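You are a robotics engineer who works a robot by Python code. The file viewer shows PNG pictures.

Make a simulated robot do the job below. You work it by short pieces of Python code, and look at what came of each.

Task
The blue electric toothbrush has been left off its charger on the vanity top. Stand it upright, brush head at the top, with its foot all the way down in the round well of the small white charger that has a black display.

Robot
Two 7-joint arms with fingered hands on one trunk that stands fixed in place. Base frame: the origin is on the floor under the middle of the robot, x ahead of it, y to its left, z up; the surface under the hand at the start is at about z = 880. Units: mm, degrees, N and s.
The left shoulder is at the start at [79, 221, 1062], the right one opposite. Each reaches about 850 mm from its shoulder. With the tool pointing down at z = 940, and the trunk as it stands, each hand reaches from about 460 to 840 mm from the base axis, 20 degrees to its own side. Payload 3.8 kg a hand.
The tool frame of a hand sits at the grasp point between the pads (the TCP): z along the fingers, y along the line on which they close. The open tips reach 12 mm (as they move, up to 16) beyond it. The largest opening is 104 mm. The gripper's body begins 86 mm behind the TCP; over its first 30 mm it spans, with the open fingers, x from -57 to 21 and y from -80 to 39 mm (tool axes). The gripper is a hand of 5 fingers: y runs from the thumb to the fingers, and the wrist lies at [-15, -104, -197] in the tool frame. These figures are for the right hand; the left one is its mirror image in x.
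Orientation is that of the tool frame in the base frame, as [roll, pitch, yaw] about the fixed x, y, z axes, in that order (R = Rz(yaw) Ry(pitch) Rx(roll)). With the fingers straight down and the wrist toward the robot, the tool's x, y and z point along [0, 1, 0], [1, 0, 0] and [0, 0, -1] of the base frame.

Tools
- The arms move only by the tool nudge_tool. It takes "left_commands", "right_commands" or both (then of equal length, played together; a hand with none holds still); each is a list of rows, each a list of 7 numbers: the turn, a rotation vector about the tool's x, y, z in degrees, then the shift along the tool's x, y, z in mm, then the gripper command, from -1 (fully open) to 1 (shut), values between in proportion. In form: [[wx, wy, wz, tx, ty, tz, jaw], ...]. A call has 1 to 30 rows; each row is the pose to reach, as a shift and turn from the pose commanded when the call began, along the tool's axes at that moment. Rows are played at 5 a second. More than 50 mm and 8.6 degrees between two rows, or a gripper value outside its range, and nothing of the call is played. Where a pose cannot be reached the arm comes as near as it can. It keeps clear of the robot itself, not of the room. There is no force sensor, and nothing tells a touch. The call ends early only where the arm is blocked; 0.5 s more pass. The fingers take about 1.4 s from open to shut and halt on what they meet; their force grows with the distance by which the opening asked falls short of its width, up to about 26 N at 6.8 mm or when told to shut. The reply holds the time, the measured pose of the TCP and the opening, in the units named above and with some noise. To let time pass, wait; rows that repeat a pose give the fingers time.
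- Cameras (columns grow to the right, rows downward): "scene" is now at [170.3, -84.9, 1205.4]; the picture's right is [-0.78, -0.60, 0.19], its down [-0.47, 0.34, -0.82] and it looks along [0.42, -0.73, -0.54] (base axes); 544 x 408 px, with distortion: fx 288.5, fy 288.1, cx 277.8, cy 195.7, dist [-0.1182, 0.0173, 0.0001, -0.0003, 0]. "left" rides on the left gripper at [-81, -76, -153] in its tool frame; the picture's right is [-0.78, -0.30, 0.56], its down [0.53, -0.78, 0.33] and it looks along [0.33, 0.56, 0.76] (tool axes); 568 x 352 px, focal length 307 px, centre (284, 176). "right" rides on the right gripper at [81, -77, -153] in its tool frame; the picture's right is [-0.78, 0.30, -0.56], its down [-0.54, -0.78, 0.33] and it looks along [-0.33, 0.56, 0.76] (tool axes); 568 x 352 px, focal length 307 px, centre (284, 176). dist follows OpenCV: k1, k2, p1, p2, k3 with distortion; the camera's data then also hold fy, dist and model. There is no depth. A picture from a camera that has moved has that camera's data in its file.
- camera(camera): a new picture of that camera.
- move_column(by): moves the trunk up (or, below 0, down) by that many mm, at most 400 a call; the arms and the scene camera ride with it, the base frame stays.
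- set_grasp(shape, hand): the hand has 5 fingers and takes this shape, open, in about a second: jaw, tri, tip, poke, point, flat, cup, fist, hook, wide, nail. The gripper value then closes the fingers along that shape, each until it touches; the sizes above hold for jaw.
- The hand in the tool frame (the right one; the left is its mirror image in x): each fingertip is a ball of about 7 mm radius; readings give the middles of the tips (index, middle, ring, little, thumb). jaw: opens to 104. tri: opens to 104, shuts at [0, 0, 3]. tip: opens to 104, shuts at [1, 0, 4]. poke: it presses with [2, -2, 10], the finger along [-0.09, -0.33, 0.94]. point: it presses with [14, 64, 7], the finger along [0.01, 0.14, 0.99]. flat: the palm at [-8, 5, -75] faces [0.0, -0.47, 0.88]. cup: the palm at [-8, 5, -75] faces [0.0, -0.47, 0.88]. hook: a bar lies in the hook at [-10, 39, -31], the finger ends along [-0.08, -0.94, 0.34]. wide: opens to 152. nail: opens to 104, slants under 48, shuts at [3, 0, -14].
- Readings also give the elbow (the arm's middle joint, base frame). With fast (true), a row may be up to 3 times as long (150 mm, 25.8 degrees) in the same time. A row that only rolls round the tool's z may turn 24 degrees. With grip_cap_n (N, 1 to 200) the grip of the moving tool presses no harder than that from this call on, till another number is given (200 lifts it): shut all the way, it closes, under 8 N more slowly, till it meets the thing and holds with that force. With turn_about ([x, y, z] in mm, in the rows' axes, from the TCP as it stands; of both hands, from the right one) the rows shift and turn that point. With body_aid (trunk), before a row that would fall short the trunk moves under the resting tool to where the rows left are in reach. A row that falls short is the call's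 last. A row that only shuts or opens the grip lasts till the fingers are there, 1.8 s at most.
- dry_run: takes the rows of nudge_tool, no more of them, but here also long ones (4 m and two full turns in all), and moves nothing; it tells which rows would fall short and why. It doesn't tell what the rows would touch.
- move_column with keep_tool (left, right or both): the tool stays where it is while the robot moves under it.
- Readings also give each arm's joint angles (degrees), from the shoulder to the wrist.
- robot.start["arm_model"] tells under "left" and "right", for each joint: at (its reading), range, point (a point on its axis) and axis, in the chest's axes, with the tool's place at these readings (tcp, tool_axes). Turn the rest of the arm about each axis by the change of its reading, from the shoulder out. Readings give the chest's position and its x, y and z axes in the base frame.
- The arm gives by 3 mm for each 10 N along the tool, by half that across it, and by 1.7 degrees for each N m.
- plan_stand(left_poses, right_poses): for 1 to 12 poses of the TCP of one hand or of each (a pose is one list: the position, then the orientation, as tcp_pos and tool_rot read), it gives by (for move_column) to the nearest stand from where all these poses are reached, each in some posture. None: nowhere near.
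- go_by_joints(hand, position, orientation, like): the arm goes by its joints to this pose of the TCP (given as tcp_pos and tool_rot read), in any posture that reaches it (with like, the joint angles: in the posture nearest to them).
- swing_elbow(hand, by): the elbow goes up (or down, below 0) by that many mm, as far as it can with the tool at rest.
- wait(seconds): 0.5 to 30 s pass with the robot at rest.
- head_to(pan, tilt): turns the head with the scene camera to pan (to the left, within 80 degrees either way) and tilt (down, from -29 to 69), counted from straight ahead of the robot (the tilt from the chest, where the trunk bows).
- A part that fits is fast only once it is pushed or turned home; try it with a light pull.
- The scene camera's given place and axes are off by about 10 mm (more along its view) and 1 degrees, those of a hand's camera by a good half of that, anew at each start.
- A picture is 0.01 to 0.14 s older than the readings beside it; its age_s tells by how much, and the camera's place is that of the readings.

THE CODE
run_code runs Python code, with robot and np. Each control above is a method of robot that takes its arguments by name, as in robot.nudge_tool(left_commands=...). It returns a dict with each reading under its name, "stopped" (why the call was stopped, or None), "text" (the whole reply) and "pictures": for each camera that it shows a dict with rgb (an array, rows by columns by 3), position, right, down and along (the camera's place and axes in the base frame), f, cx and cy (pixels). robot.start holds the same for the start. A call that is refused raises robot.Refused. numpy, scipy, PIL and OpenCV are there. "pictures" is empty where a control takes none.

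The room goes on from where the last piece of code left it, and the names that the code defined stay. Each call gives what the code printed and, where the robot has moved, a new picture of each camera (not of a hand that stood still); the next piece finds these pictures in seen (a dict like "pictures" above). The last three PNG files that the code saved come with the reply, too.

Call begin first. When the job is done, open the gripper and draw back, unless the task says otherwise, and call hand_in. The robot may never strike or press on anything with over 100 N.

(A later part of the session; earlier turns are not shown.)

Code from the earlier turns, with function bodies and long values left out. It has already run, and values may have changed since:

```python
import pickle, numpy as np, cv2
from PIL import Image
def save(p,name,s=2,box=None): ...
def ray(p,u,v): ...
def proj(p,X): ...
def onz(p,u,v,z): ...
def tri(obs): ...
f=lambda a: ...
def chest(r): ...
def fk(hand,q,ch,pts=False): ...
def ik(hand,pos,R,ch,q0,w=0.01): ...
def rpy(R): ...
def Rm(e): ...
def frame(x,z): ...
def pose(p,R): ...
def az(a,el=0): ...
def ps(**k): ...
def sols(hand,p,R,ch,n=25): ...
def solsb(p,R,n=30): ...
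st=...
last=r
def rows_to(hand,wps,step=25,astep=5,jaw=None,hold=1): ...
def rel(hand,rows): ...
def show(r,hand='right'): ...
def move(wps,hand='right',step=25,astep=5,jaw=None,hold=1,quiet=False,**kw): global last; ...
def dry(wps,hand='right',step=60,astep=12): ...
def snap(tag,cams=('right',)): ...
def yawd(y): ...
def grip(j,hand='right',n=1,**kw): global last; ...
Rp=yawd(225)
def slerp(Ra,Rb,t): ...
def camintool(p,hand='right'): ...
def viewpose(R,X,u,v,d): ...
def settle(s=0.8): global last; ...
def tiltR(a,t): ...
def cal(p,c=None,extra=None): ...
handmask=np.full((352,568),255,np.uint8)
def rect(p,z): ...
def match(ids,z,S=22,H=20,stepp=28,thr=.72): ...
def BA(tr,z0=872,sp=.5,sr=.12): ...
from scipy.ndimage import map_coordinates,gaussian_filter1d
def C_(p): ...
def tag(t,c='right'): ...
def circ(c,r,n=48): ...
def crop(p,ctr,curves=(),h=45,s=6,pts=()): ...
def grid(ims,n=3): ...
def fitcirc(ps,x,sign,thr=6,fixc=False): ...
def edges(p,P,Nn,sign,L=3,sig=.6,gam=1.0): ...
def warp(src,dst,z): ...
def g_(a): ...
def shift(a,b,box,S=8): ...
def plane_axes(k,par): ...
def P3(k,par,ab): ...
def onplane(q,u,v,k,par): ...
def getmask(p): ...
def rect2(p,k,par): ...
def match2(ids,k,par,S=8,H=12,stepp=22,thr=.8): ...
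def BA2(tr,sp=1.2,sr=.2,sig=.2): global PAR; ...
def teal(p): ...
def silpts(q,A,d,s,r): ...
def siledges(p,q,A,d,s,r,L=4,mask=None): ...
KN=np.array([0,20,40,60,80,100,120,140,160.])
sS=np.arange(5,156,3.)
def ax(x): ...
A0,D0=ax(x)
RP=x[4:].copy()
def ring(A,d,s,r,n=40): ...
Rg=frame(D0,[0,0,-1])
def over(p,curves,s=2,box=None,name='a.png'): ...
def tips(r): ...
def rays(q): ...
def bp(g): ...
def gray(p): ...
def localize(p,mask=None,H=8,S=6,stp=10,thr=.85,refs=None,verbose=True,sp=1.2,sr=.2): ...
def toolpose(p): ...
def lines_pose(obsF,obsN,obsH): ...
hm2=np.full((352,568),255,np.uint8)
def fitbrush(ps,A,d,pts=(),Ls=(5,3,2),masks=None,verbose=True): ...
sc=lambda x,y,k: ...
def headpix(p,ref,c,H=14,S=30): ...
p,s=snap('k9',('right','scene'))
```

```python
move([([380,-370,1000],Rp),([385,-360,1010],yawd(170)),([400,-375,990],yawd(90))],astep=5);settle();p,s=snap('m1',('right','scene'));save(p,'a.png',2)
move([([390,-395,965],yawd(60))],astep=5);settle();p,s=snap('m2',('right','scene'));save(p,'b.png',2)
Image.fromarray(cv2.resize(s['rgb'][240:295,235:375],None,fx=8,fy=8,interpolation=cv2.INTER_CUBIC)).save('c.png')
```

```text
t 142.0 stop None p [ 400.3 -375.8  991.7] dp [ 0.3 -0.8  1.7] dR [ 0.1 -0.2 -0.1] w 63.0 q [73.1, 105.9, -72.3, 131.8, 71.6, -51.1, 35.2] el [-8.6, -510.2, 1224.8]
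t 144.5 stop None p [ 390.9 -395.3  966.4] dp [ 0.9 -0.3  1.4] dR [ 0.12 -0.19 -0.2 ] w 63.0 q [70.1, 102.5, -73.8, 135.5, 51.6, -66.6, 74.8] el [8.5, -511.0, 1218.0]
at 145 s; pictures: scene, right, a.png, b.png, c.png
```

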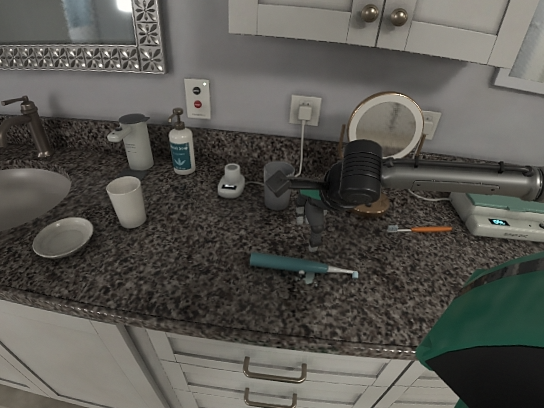

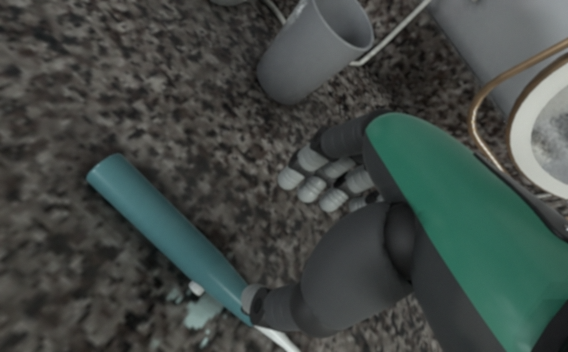

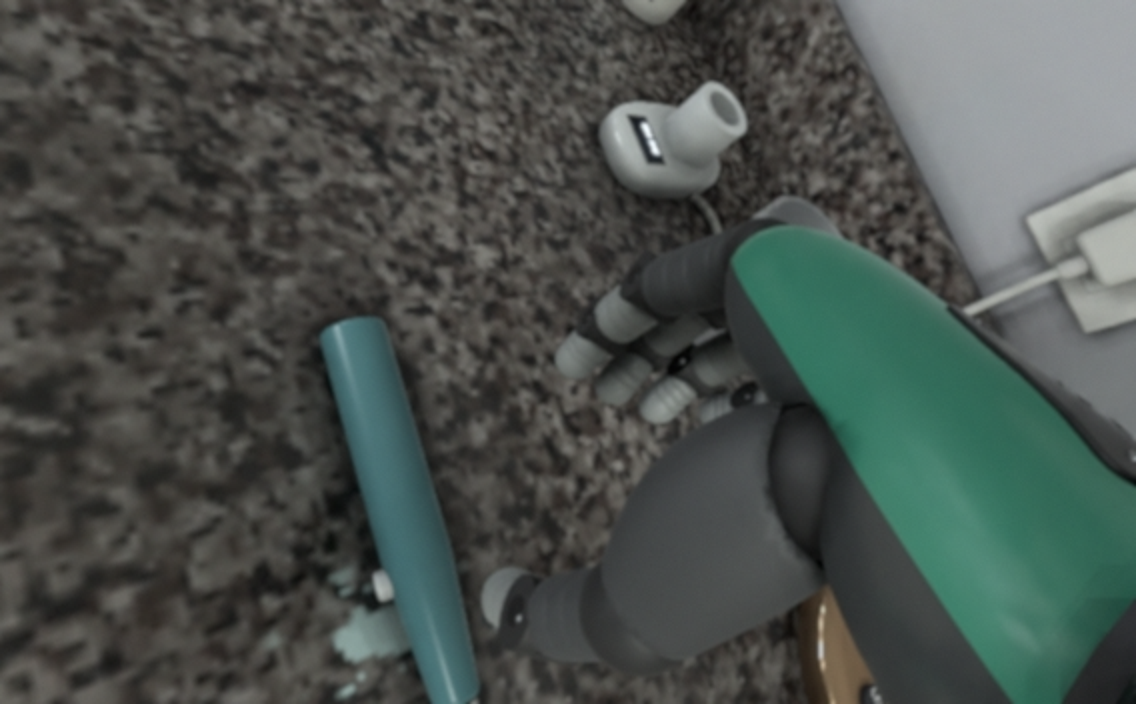

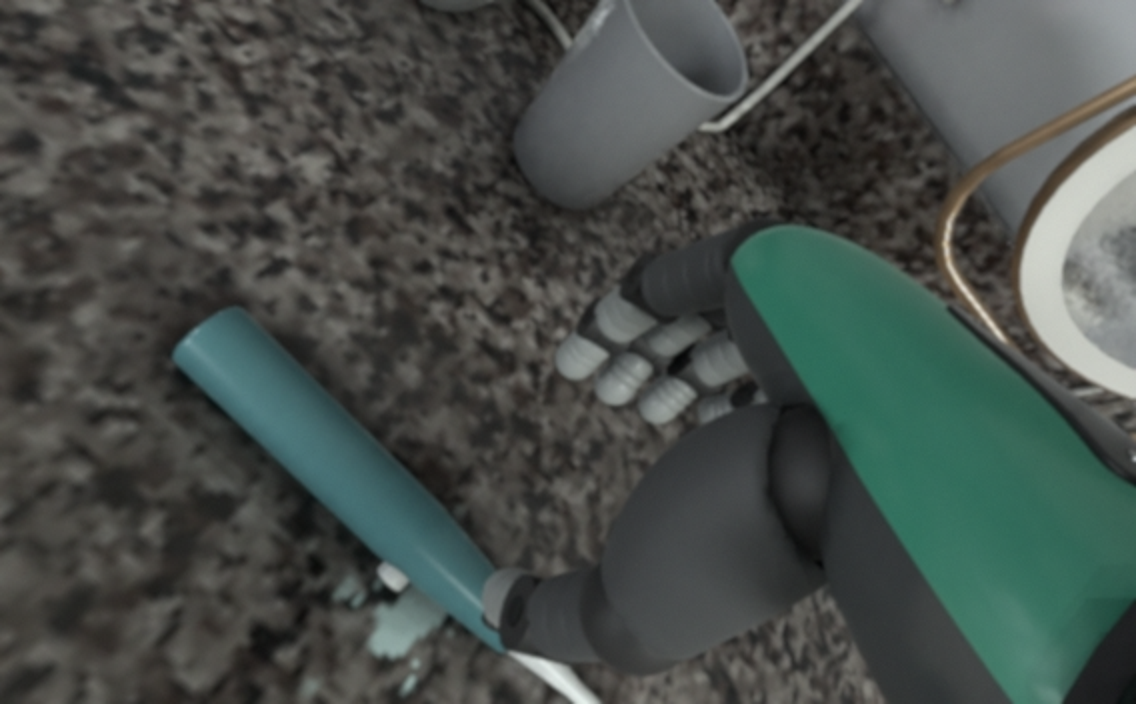

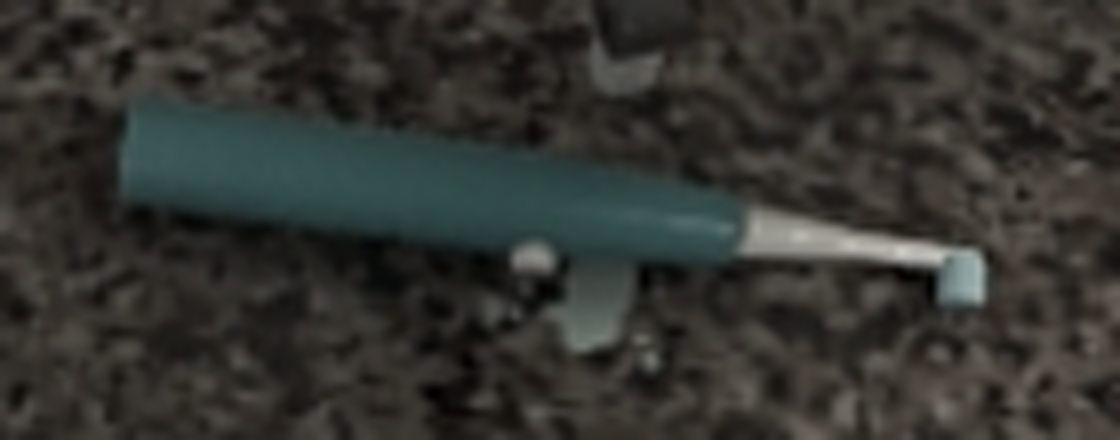

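```python
for t in('m1','m2','k9'):
    tag(t)['mask']=handmask;localize(tag(t),stp=14)
localize(tag('m2','scene'),H=7,S=4,thr=.8)
m1,m2,k9,ms=tag('m1'),tag('m2'),tag('k9'),tag('m2','scene')
Bt,e=tri([(C_(m1),378/2,587/2),(C_(m2),388/2,578/2),(C_(k9),495/2,461/2),(C_(ms),*sc(533,261,0))]);print('button',Bt,e)
Nn,e=tri([(C_(k9),354/2,432/2),(C_(ms),*sc(745,231,0))]);print(Nn,e)
hm2_=hm2;hm2=handmask
A1,D1=fitbrush([m1,m2,k9,ms],A0+[5,-2,0],(Nn-A0-[5,-2,0])/np.linalg.norm(Nn-A0-[5,-2,0]),[(k9,153,354/2,432/2),(ms,153,*sc(745,231,0))],Ls=(8,5,3,2))
hm2=hm2_
sb=(Bt-A1)@D1;print('button s',sb,Bt-A1-sb*D1,'yaw',np.degrees(np.arctan2(D1[1],D1[0])))
Image.fromarray(grid([crop(p,A1+s_*D1,[*silpts(C_(p),A1,D1,sS,np.interp(sS,KN,RP))[0],ring(A1,D1,-2,13.2)],h=50,s=5) for p,s_ in [(m1,20),(m1,100),(m2,20),(m2,100),(k9,110),(ms,80)]])).save('a.png')
```

```text
m1 right n 433 med 0.065 ex [ 0.38 -0.46 -0.36  0.01 -0.03 -0.01]
m2 right n 387 med 0.116 ex [-0.67  0.43  0.6  -0.    0.    0.03]
k9 right n 335 med 0.156 ex [ 1.76 -0.29 -0.45  0.1  -0.07  0.11]
m2 scene n 321 med 0.034 ex [ 0.09  0.07  0.23 -0.02  0.01 -0.01]
button [ 365.27 -366.92  889.39] [0.1, 1.0, 1.1, 0.4]
[ 339.69 -414.35  892.3 ] [1.3, 1.3]
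fit [ 451.78 -309.08  889.44] [-73.07 -68.24   1.96] n [86, 81, 28, 100] med 0.21
button s 102.68010884974908 [-11.48  12.23  -2.06] yaw -136.9584121909108
at 145 s; pictures: a.png
```

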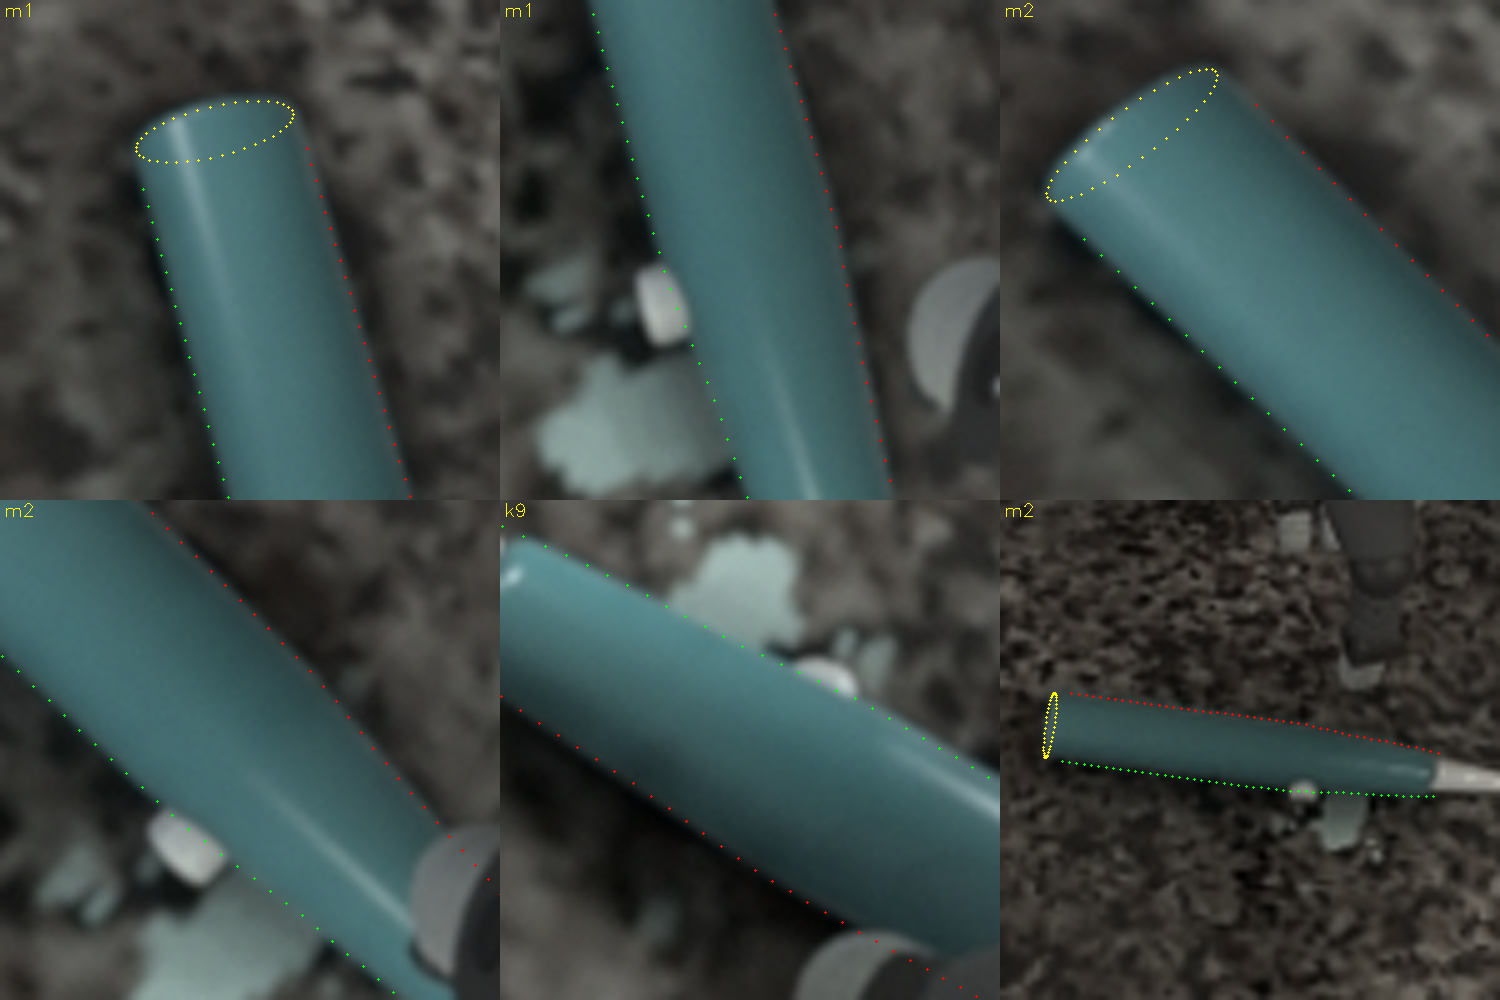

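```python
D1=az(-136.96);A1=np.array([451.2,-308.4,892.9]);Rg=frame(D1,[0,0,-1])
Gp=A1+75*D1+[0,0,2.7]
move([([400,-375,990],yawd(90)),([385,-360,1010],yawd(170)),([390,-360,980],Rg),(Gp+[0,0,30],Rg)],astep=5)
move([(Gp+[0,0,-1],Rg)],step=7);settle();p,s=snap('n1',('right','scene'));p['mask']=handmask;localize(p,stp=14)
tp,R=toolpose(p);print(tp,last['right_tcp_pos'],'axis in tool',R.T@(A1+75*D1-tp),'button',R.T@(Bt-tp))
over(p,[*silpts(C_(p),A1,D1,sS,np.interp(sS,KN,RP))[0],tp+np.array(last['right_fingertips'])@R.T],name='a.png',s=3)
```

```text
t 153.7 stop None p [ 396.1 -358.1  926.8] dp [-0.28  1.49  1.2 ] dR [-0.07 -0.07 -0.04] w 63.0 q [74.9, 70.2, -76.2, 86.8, 116.5, -101.0, -115.4] el [156.5, -485.1, 1158.3]
t 155.2 stop None p [ 398.6 -358.1  895.3] dp [2.22 1.49 0.7 ] dR [-0.07 -0.07  0.06] w 63.0 q [72.0, 68.9, -77.0, 84.9, 115.1, -98.1, -117.8] el [159.0, -483.6, 1151.8]
n1 right n 371 med 0.211 ex [ 0.9  -0.62  0.19  0.06 -0.17  0.08]
[ 396.38 -357.99  895.27] [398.5, -358.1, 895.6] axis in tool [ 1.08 -1.17  2.38] button [28.8  14.74  5.93]
at 156 s; pictures: scene, right, a.png
```

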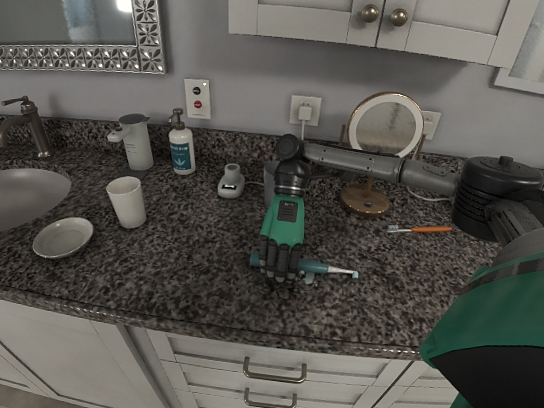

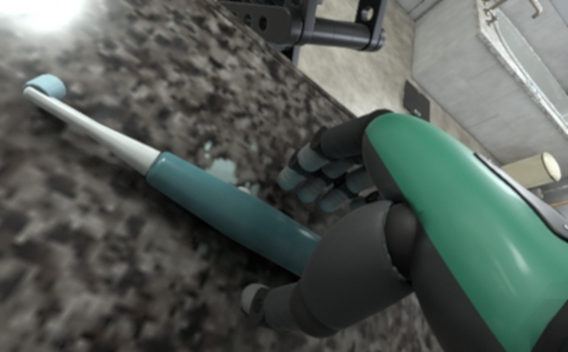

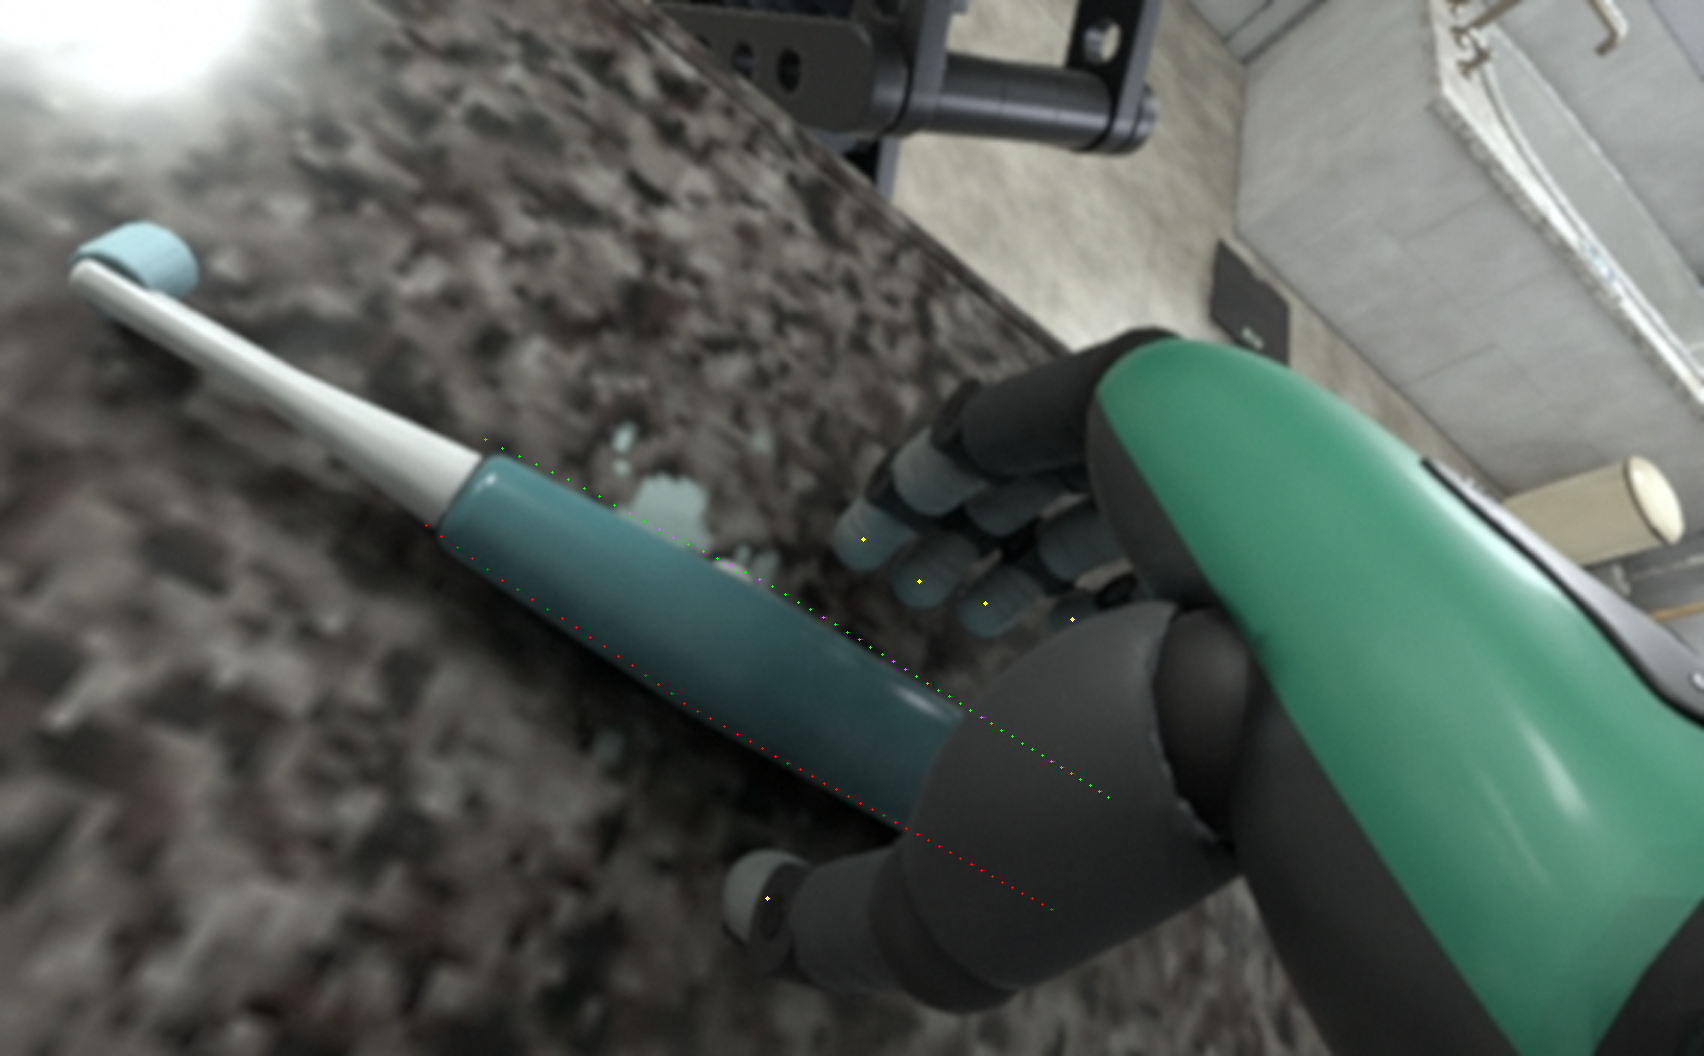

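```python
move([(st['right'][0]+Rg@[0,-2.5,0],Rg)],hold=2)
for j in(.1,.3,.42,.5,.58):
    r=grip(j,n=2);print(j,r['right_grip_width'],r['right_fingertips'])
settle();show(last);p,s=snap('n2',('right','scene'));save(p,'a.png',2)
for k in range(2):
    settle(2);p=snap('n3');print(last['right_grip_width'],last['right_fingertips'],headpix(p,tag('n2'),(45,90)),headpix(p,tag('n2'),(155,165)))
```

```text
t 156.7 stop None p [ 397.7 -359.7  895.2] dp [-0.39  1.72  0.6 ] dR [-0.07 -0.07 -0.04] w 63.0 q [72.0, 68.7, -77.0, 84.3, 115.0, -98.3, -118.1] el [160.8, -483.4, 1151.7]
0.1 46.6 [[6.2, 31.5, 4.3], [-11.7, 30.2, 3.9], [-26.3, 31.6, -1.0], [-43.6, 32.8, -13.2], [0.1, -31.3, 2.7]]
0.3 35.0 [[5.5, 25.0, 3.5], [-10.6, 25.2, 4.6], [-26.2, 25.9, -0.1], [-41.8, 27.0, -11.2], [0.2, -26.2, 3.5]]
0.42 31.7 [[6.5, 22.3, 4.3], [-11.1, 21.4, 4.2], [-27.0, 23.0, 0.4], [-42.0, 24.7, -12.1], [0.1, -24.1, 2.8]]
0.5 26.2 [[5.8, 18.9, 3.1], [-11.4, 18.5, 4.2], [-27.7, 18.8, 0.3], [-42.6, 17.9, -11.9], [1.3, -17.1, 1.5]]
0.58 22.9 [[5.5, 18.3, 4.4], [-10.7, 18.4, 3.6], [-27.5, 17.7, -0.5], [-41.7, 15.4, -11.8], [1.3, -15.9, 1.9]]
t 163.5 stop None p [ 397.5 -359.5  895.6] dp [-0.59  1.92  1.  ] dR [-0.07 -0.07  0.06] w 23.9 q [72.0, 68.8, -77.0, 84.4, 115.0, -98.3, -118.1] el [160.8, -483.4, 1151.7]
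22.0 [[5.5, 18.3, 4.4], [-10.6, 18.5, 3.8], [-27.5, 17.7, -0.5], [-42.9, 14.9, -11.7], [0.0, -18.0, 2.5]] [0.79 1.   0.99] [0.03 0.23 1.  ]
21.8 [[5.5, 18.3, 4.4], [-10.8, 18.8, 3.5], [-27.5, 17.7, -0.5], [-42.9, 14.9, -11.7], [-0.6, -19.0, 2.9]] [-0.82  0.09  0.99] [0.06 0.41 1.  ]
at 168 s; pictures: scene, right, a.png
```

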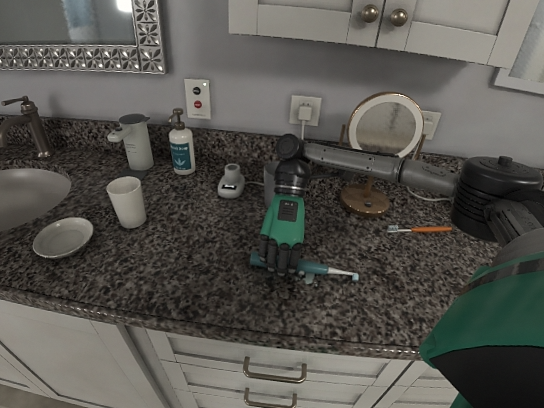

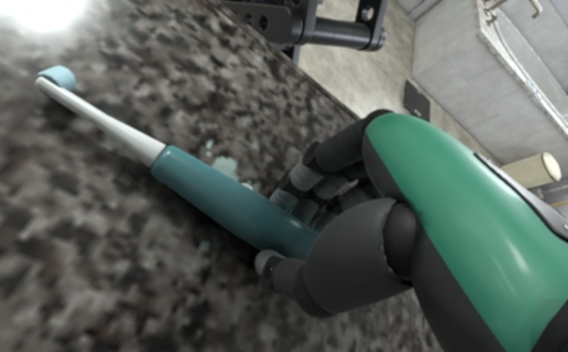

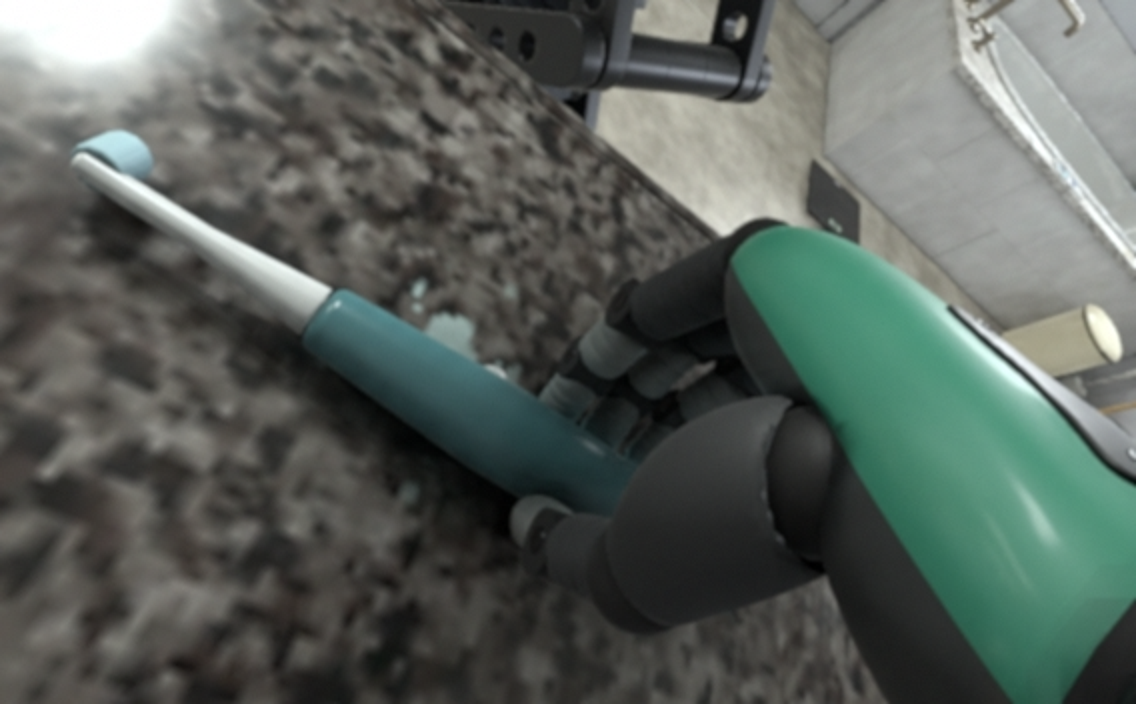

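```python
move([(st['right'][0]+[0,0,12],Rg)],step=4);p,s=snap('n4',('right','scene'));save(p,'a.png',2)
print(last['right_grip_width'],last['right_fingertips'],headpix(p,tag('n2'),(45,82)),headpix(p,tag('n2'),(160,157)))
for k in range(4):
    settle(2);p=snap('n5');print(last['right_grip_width'],last['right_fingertips'],headpix(p,tag('n2'),(45,82)),headpix(p,tag('n2'),(160,157)))
```

```text
t 168.8 stop None p [ 396.7 -360.6  907.4] dp [-1.39  0.82  0.8 ] dR [-0.07 -0.07 -0.04] w 20.8 q [72.8, 69.4, -76.1, 85.2, 115.4, -99.6, -117.2] el [158.6, -485.3, 1156.5]
20.8 [[5.8, 18.1, 4.2], [-9.3, 18.6, 3.8], [-27.8, 18.9, 0.4], [-43.0, 20.8, -11.7], [-0.6, -19.0, 2.9]] [ 0.87 17.38  0.98] [-5.13 11.65  0.99]
20.9 [[5.8, 18.1, 4.2], [-9.3, 18.6, 3.8], [-27.8, 18.9, 0.4], [-43.0, 20.2, -11.6], [-0.6, -19.0, 2.9]] [ 1.32 16.87  0.99] [-5.21 11.23  1.  ]
20.9 [[5.8, 18.1, 4.2], [-9.3, 18.6, 3.8], [-27.8, 18.9, 0.4], [-43.0, 20.2, -11.6], [-0.6, -19.0, 2.9]] [ 1.34 16.86  0.99] [-5.24 11.2   1.  ]
20.9 [[5.8, 18.1, 4.2], [-9.3, 18.6, 3.8], [-27.8, 18.9, 0.4], [-43.0, 20.2, -11.6], [-0.6, -19.0, 2.9]] [ 1.36 16.86  0.99] [-5.23 11.19  1.  ]
20.9 [[5.8, 18.1, 4.2], [-9.3, 18.6, 3.8], [-27.8, 18.9, 0.4], [-43.0, 20.2, -11.6], [-0.6, -19.0, 2.9]] [ 1.35 16.86  0.99] [-5.24 11.19  1.  ]
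at 177 s; pictures: scene, right, a.png
```

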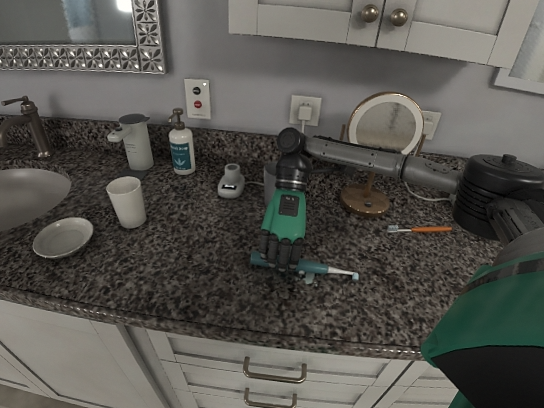

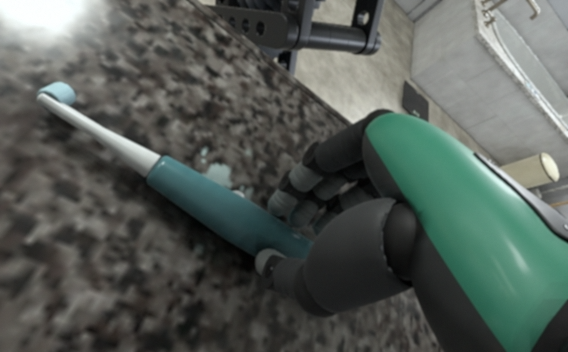

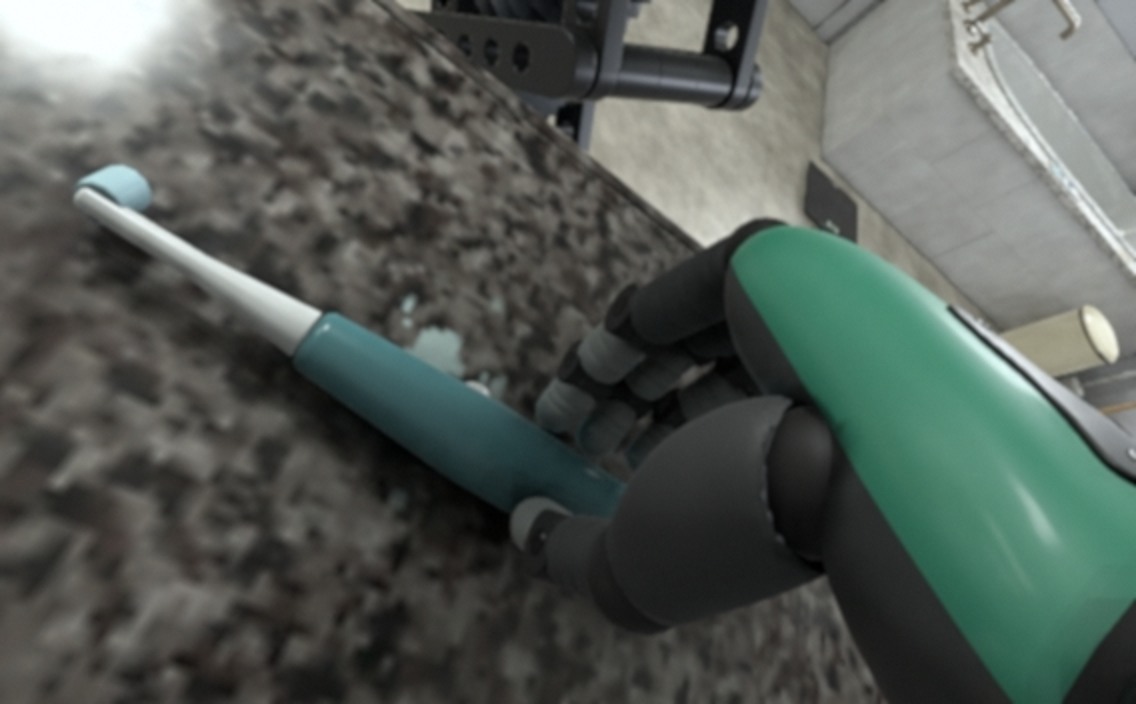

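```python
ims=[]
for t in('n1','n2','n4','k3','k4','k6'):
    p=tag(t)
    if 'ex' not in p: p['mask']=handmask;localize(p,stp=16)
    tp,R=toolpose(p);T=tp+np.array(p['rd']['right_fingertips'])@R.T;q=C_(p)
    im=cv2.resize(np.clip((p['rgb'][150:310,220:360]/255.)**.6*255,0,255).astype(np.uint8),None,fx=4,fy=4,interpolation=cv2.INTER_CUBIC)
    for X in T[[0,1,2,4]]:
        u=(proj(q,X)[0]-[220,150]+.5)*4-.5;cv2.circle(im,tuple(u.astype(int)),int(4*7*307/((X-q['position'])@q['along'])),(255,255,0),1)
    cv2.putText(im,t,(4,16),0,.6,(255,255,0),1);ims.append(im)
Image.fromarray(grid(ims,3)).save('a.png')
Image.fromarray(np.vstack([cv2.resize(np.clip((tag(t,'scene')['rgb'][240:295,235:375]/255.)**.7*255,0,255).astype(np.uint8),None,fx=8,fy=8,interpolation=cv2.INTER_CUBIC) for t in('n1','n2','n4')])).save('b.png')
```

```text
n2 right n 271 med 0.192 ex [ 0.19  0.35 -0.85  0.05 -0.11  0.07]
n4 right n 272 med 0.121 ex [ 0.15  0.3   0.29  0.08 -0.05  0.07]
k6 right n 243 med 0.156 ex [ 0.25 -0.3   0.51  0.05 -0.16  0.1 ]
at 177 s; pictures: a.png, b.png
```

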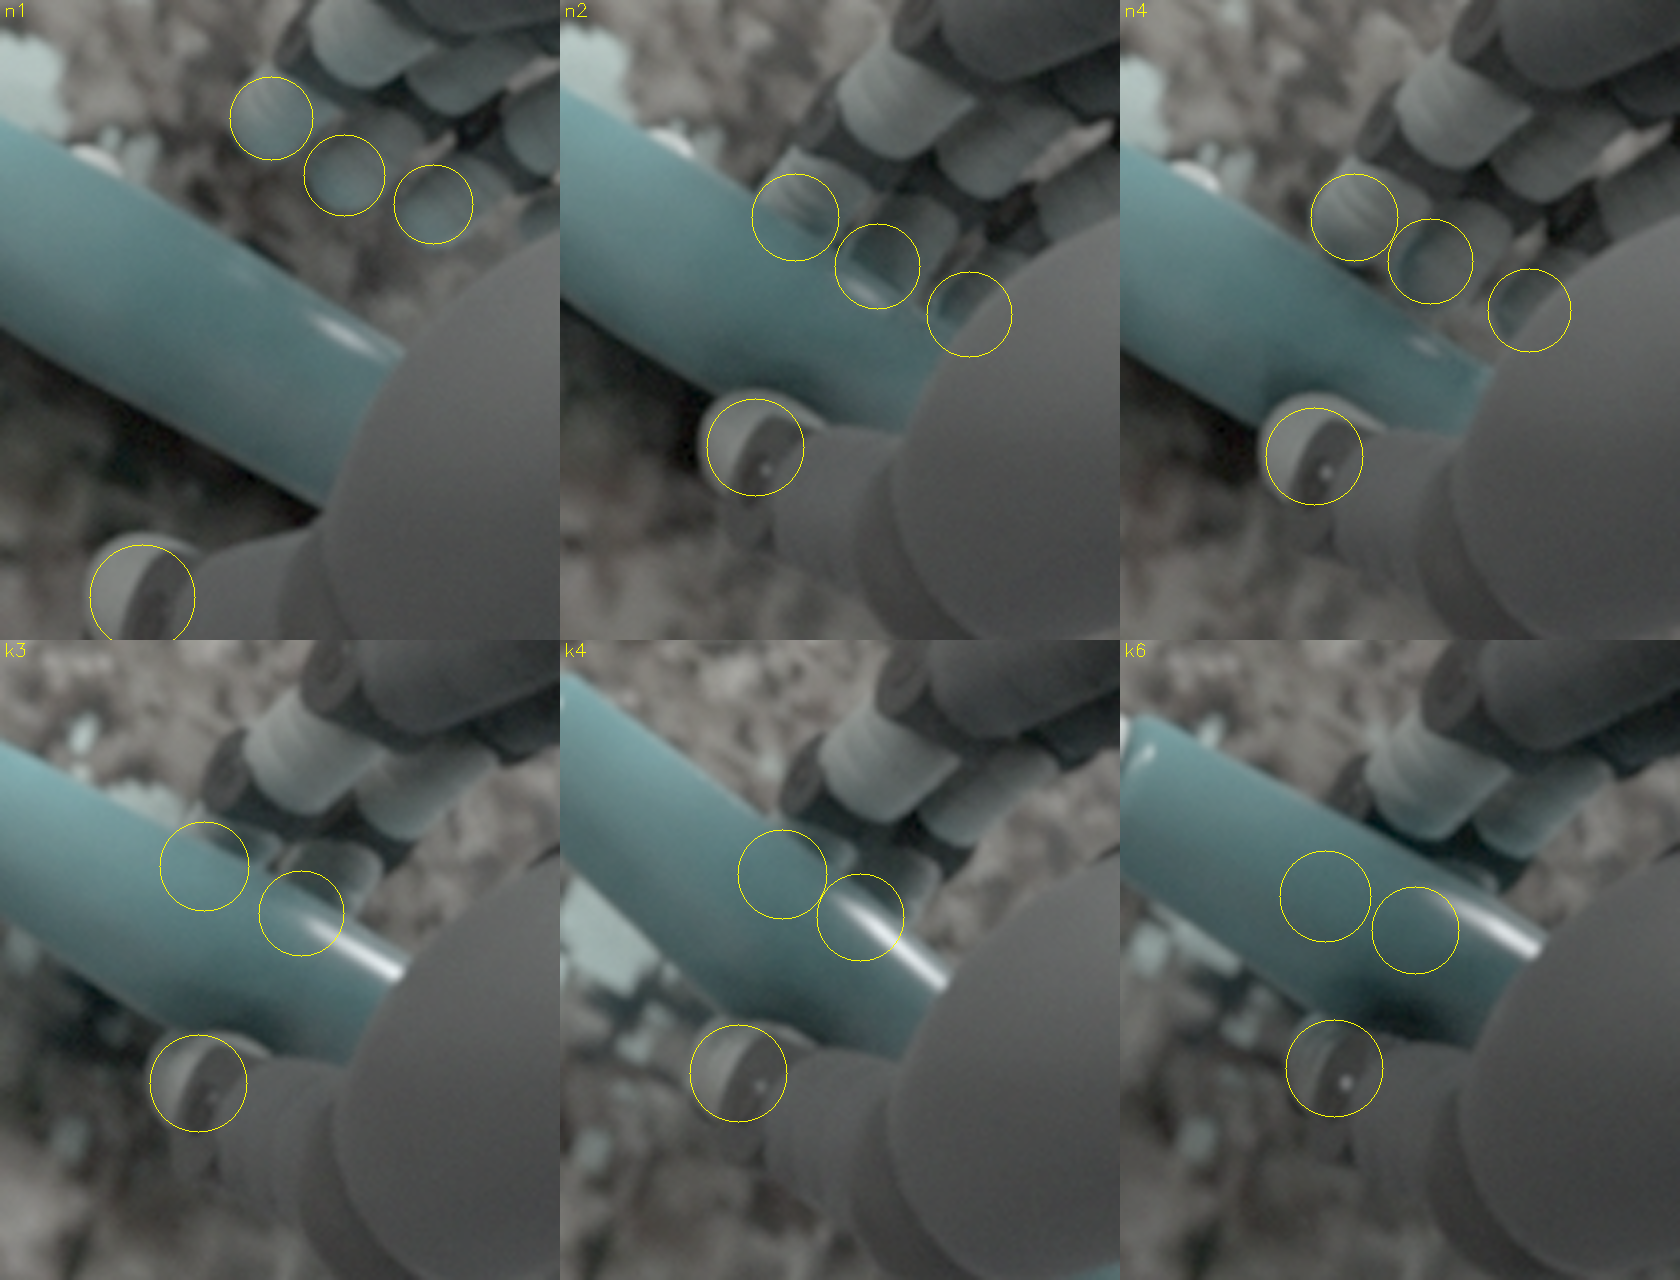

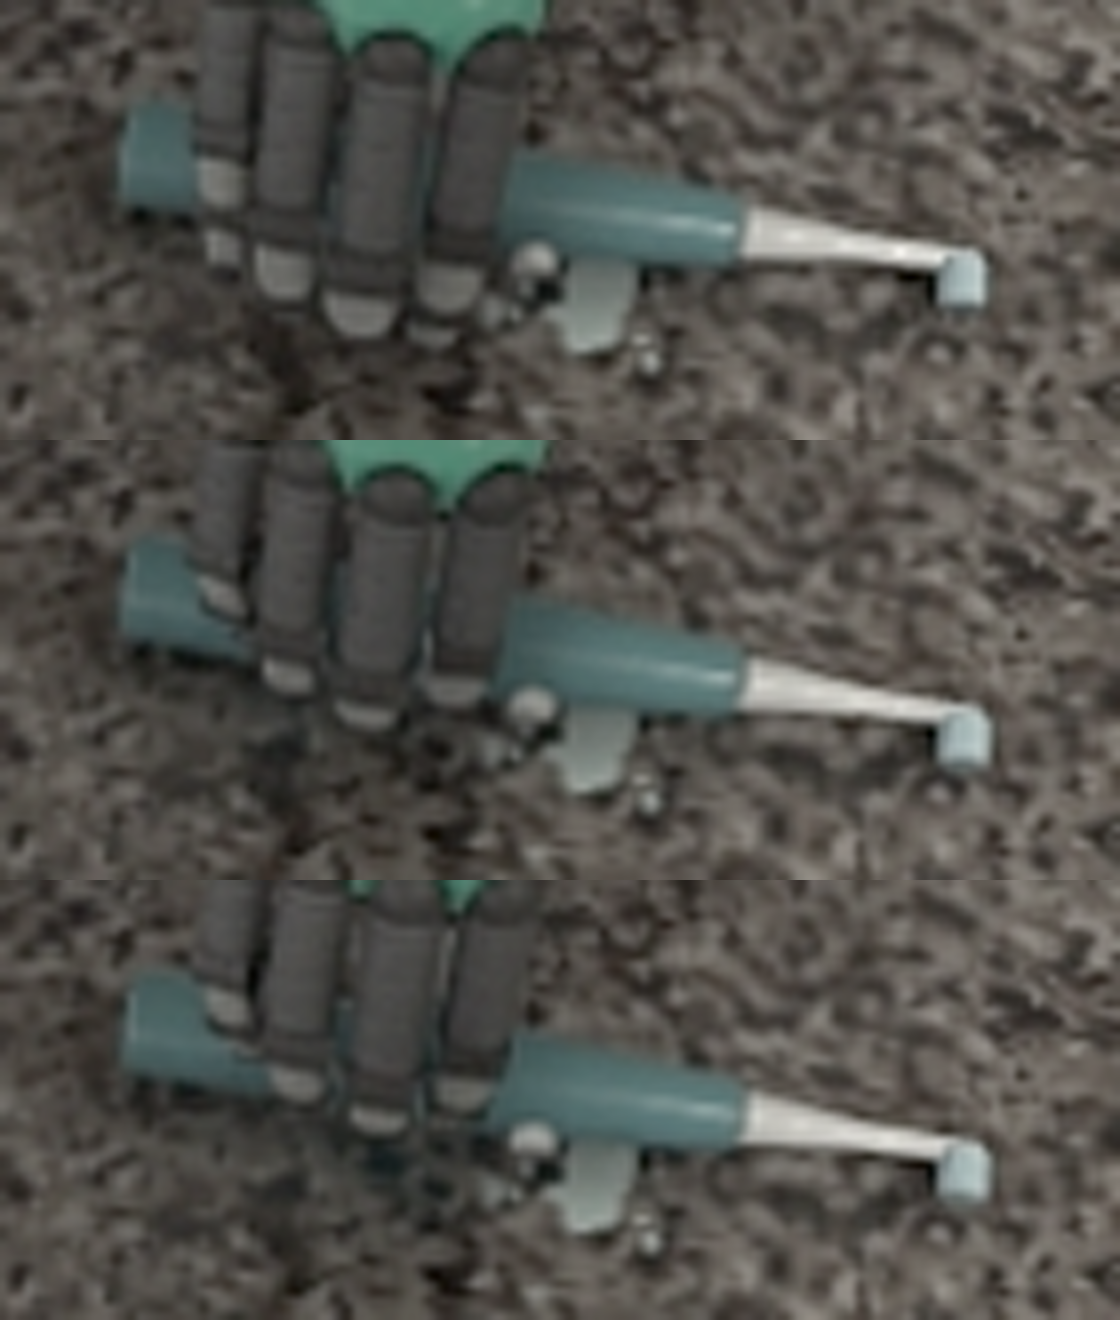

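```python
def profile(p,A,d,s,w=20):
    q=C_(p);c=A+s*d;v=c-q['position'];n=np.cross(d,v);n/=np.linalg.norm(n);t=np.arange(-w,w+.01,.25)
    pr=np.mean([[map_coordinates(p['rgb'][...,k].astype(float),proj(q,c+o*d+np.outer(t,n))[:,::-1].T,order=1) for k in range(3)] for o in np.linspace(-4,4,17)],0)
    return t,pr,n
def plot(items,name):
    ims=[]
    for lab,t,pr in items:
        im=np.full((260,500,3),255,np.uint8);X=((t+20)*12+10).astype(int)
        for x in range(-20,21,2): cv2.line(im,((x+20)*12+10,0),((x+20)*12+10,260),(150,150,150) if x%10==0 else (225,225,225),1)
        for k,col in enumerate([(255,0,0),(0,160,0),(0,0,255)]): cv2.polylines(im,[np.c_[X,255-pr[k]*1.5].astype(np.int32)],0,col,1)
        cv2.polylines(im,[np.c_[X,255-3*((pr[1]+pr[2])/2-pr[0]+10)].astype(np.int32)],0,(0,0,0),1)
        cv2.putText(im,lab,(4,16),0,.5,(0,0,0),1);ims.append(im)
    Image.fromarray(grid(ims,3)).save(name)
it=[]
for p,ss in((m1,(10,45,80)),(m2,(10,45,80)),(ms,(10,45,80)),(tag('n1'),(75,90,120)),(k9,(75,90,120))):
    for s_ in ss:
        t,pr,n=profile(p,A1,D1,s_);it.append((f"{p['tag']} {p['cam']} s{s_} n{n.round(2)}",t,pr))
plot(it,'a.png')
```

```text
at 177 s; pictures: a.png
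```

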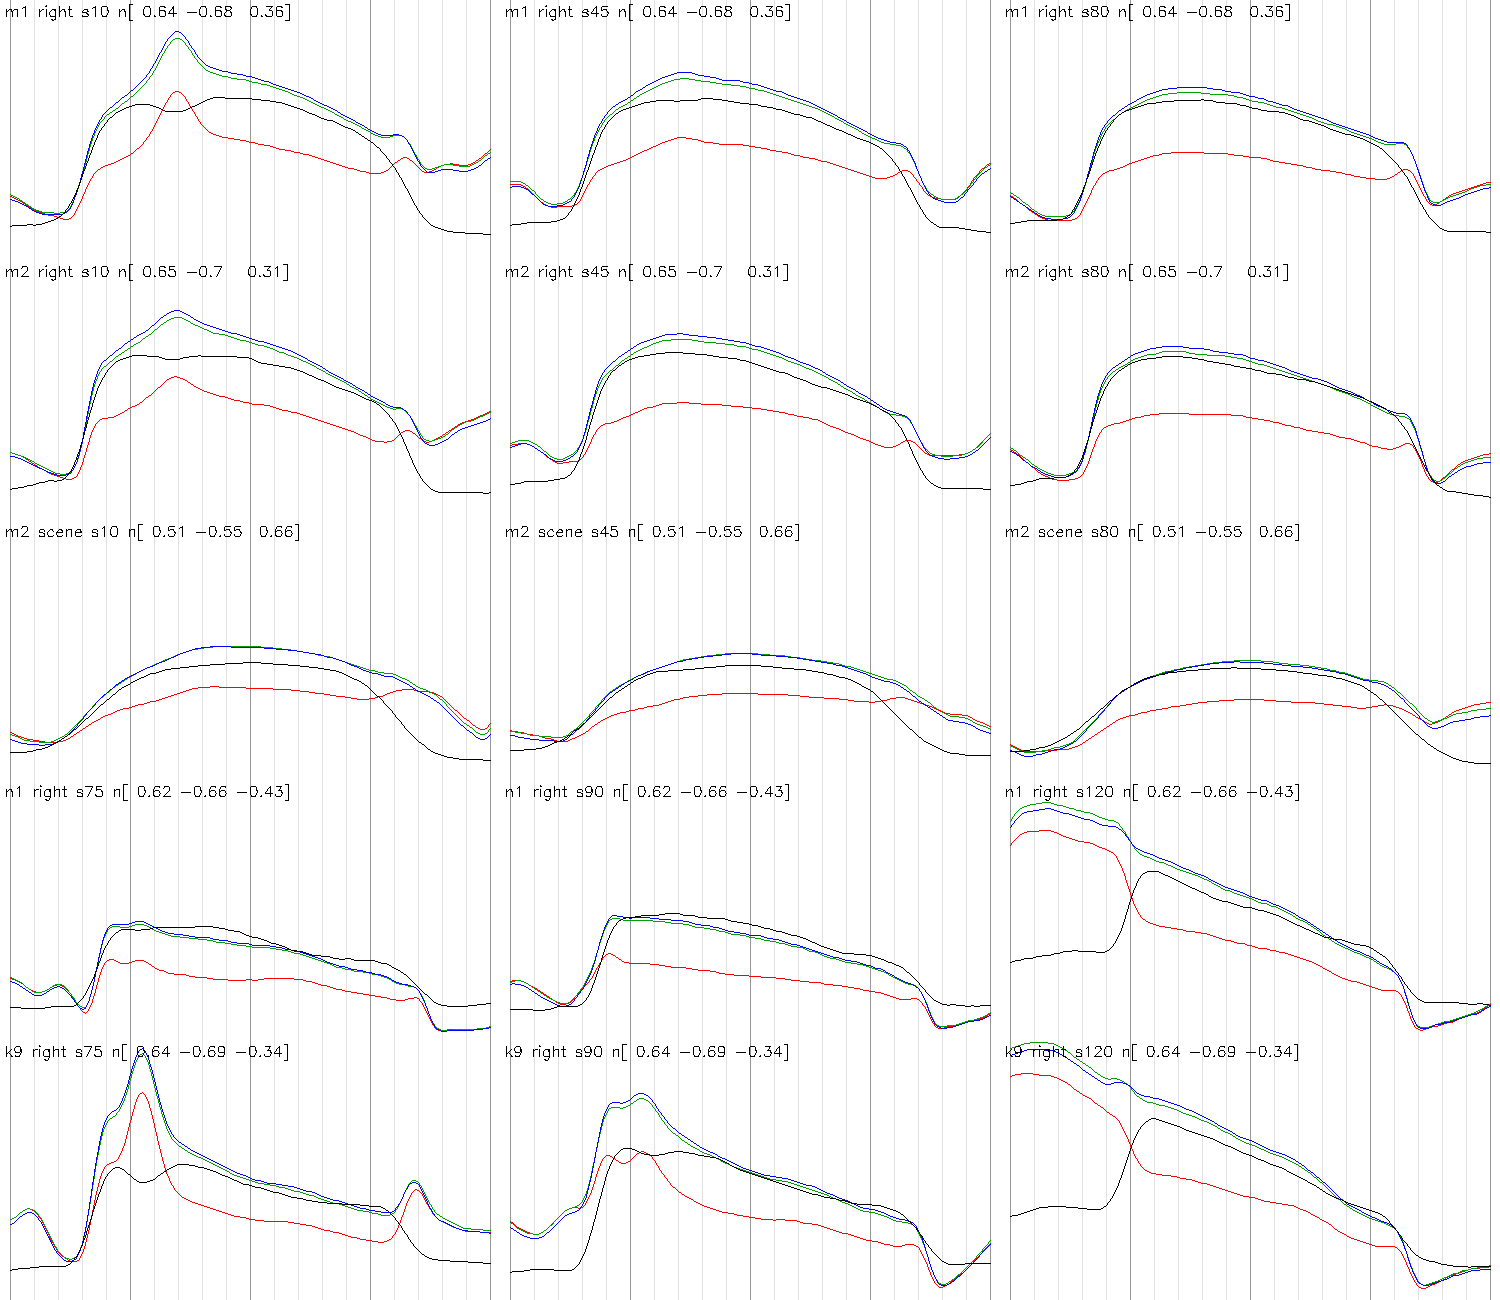

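```python
grip(-.1,n=2);move([(st['right'][0]+[0,0,35],Rg)],step=12)
robot.set_grasp(shape='tri',hand='right');grip(-.1,n=2);settle();p,s=snap('p1',('right','scene'));p['mask']=handmask;localize(p,stp=14);localize(s,H=7,S=4,thr=.8)
hm2_=hm2;hm2=handmask
A2,D2=fitbrush([p,s],A1,az(-138.5),[(s,153,*sc(747,1120,2))],Ls=(8,5,3,2));hm2=hm2_
over(p,[*silpts(C_(p),A2,D2,sS,np.interp(sS,KN,RP))[0]],name='a.png',s=2)
over(s,[*silpts(C_(s),A2,D2,sS,np.interp(sS,KN,RP))[0],ring(A2,D2,-2,13.4)],s=8,box=(235,240,375,295),name='b.png')
print(np.degrees(np.arctan2(D2[1],D2[0])),A2+75*D2,A1+75*D1)
```

```text
t 178.9 stop None p [ 399.7 -362.1  944.8] dp [ 1.61 -0.68  3.2 ] dR [-0.15 -0.14 -0.04] w 54.7 q [75.3, 70.1, -73.7, 86.5, 116.7, -103.6, -114.3] el [157.8, -484.4, 1164.3]
p1 right n 334 med 0.166 ex [ 1.38 -0.23  0.23  0.19 -0.1   0.01]
p1 scene n 318 med 0.031 ex [ 0.08  0.07  0.2  -0.02  0.01 -0.01]
fit [ 452.31 -312.83  892.54] [-75.32 -65.78  -0.55] n [48, 87] med 0.3
-138.86942247014963 [ 395.82 -362.17  892.12] [ 396.38 -359.59  892.9 ]
at 182 s; pictures: scene, right, a.png, b.png
```

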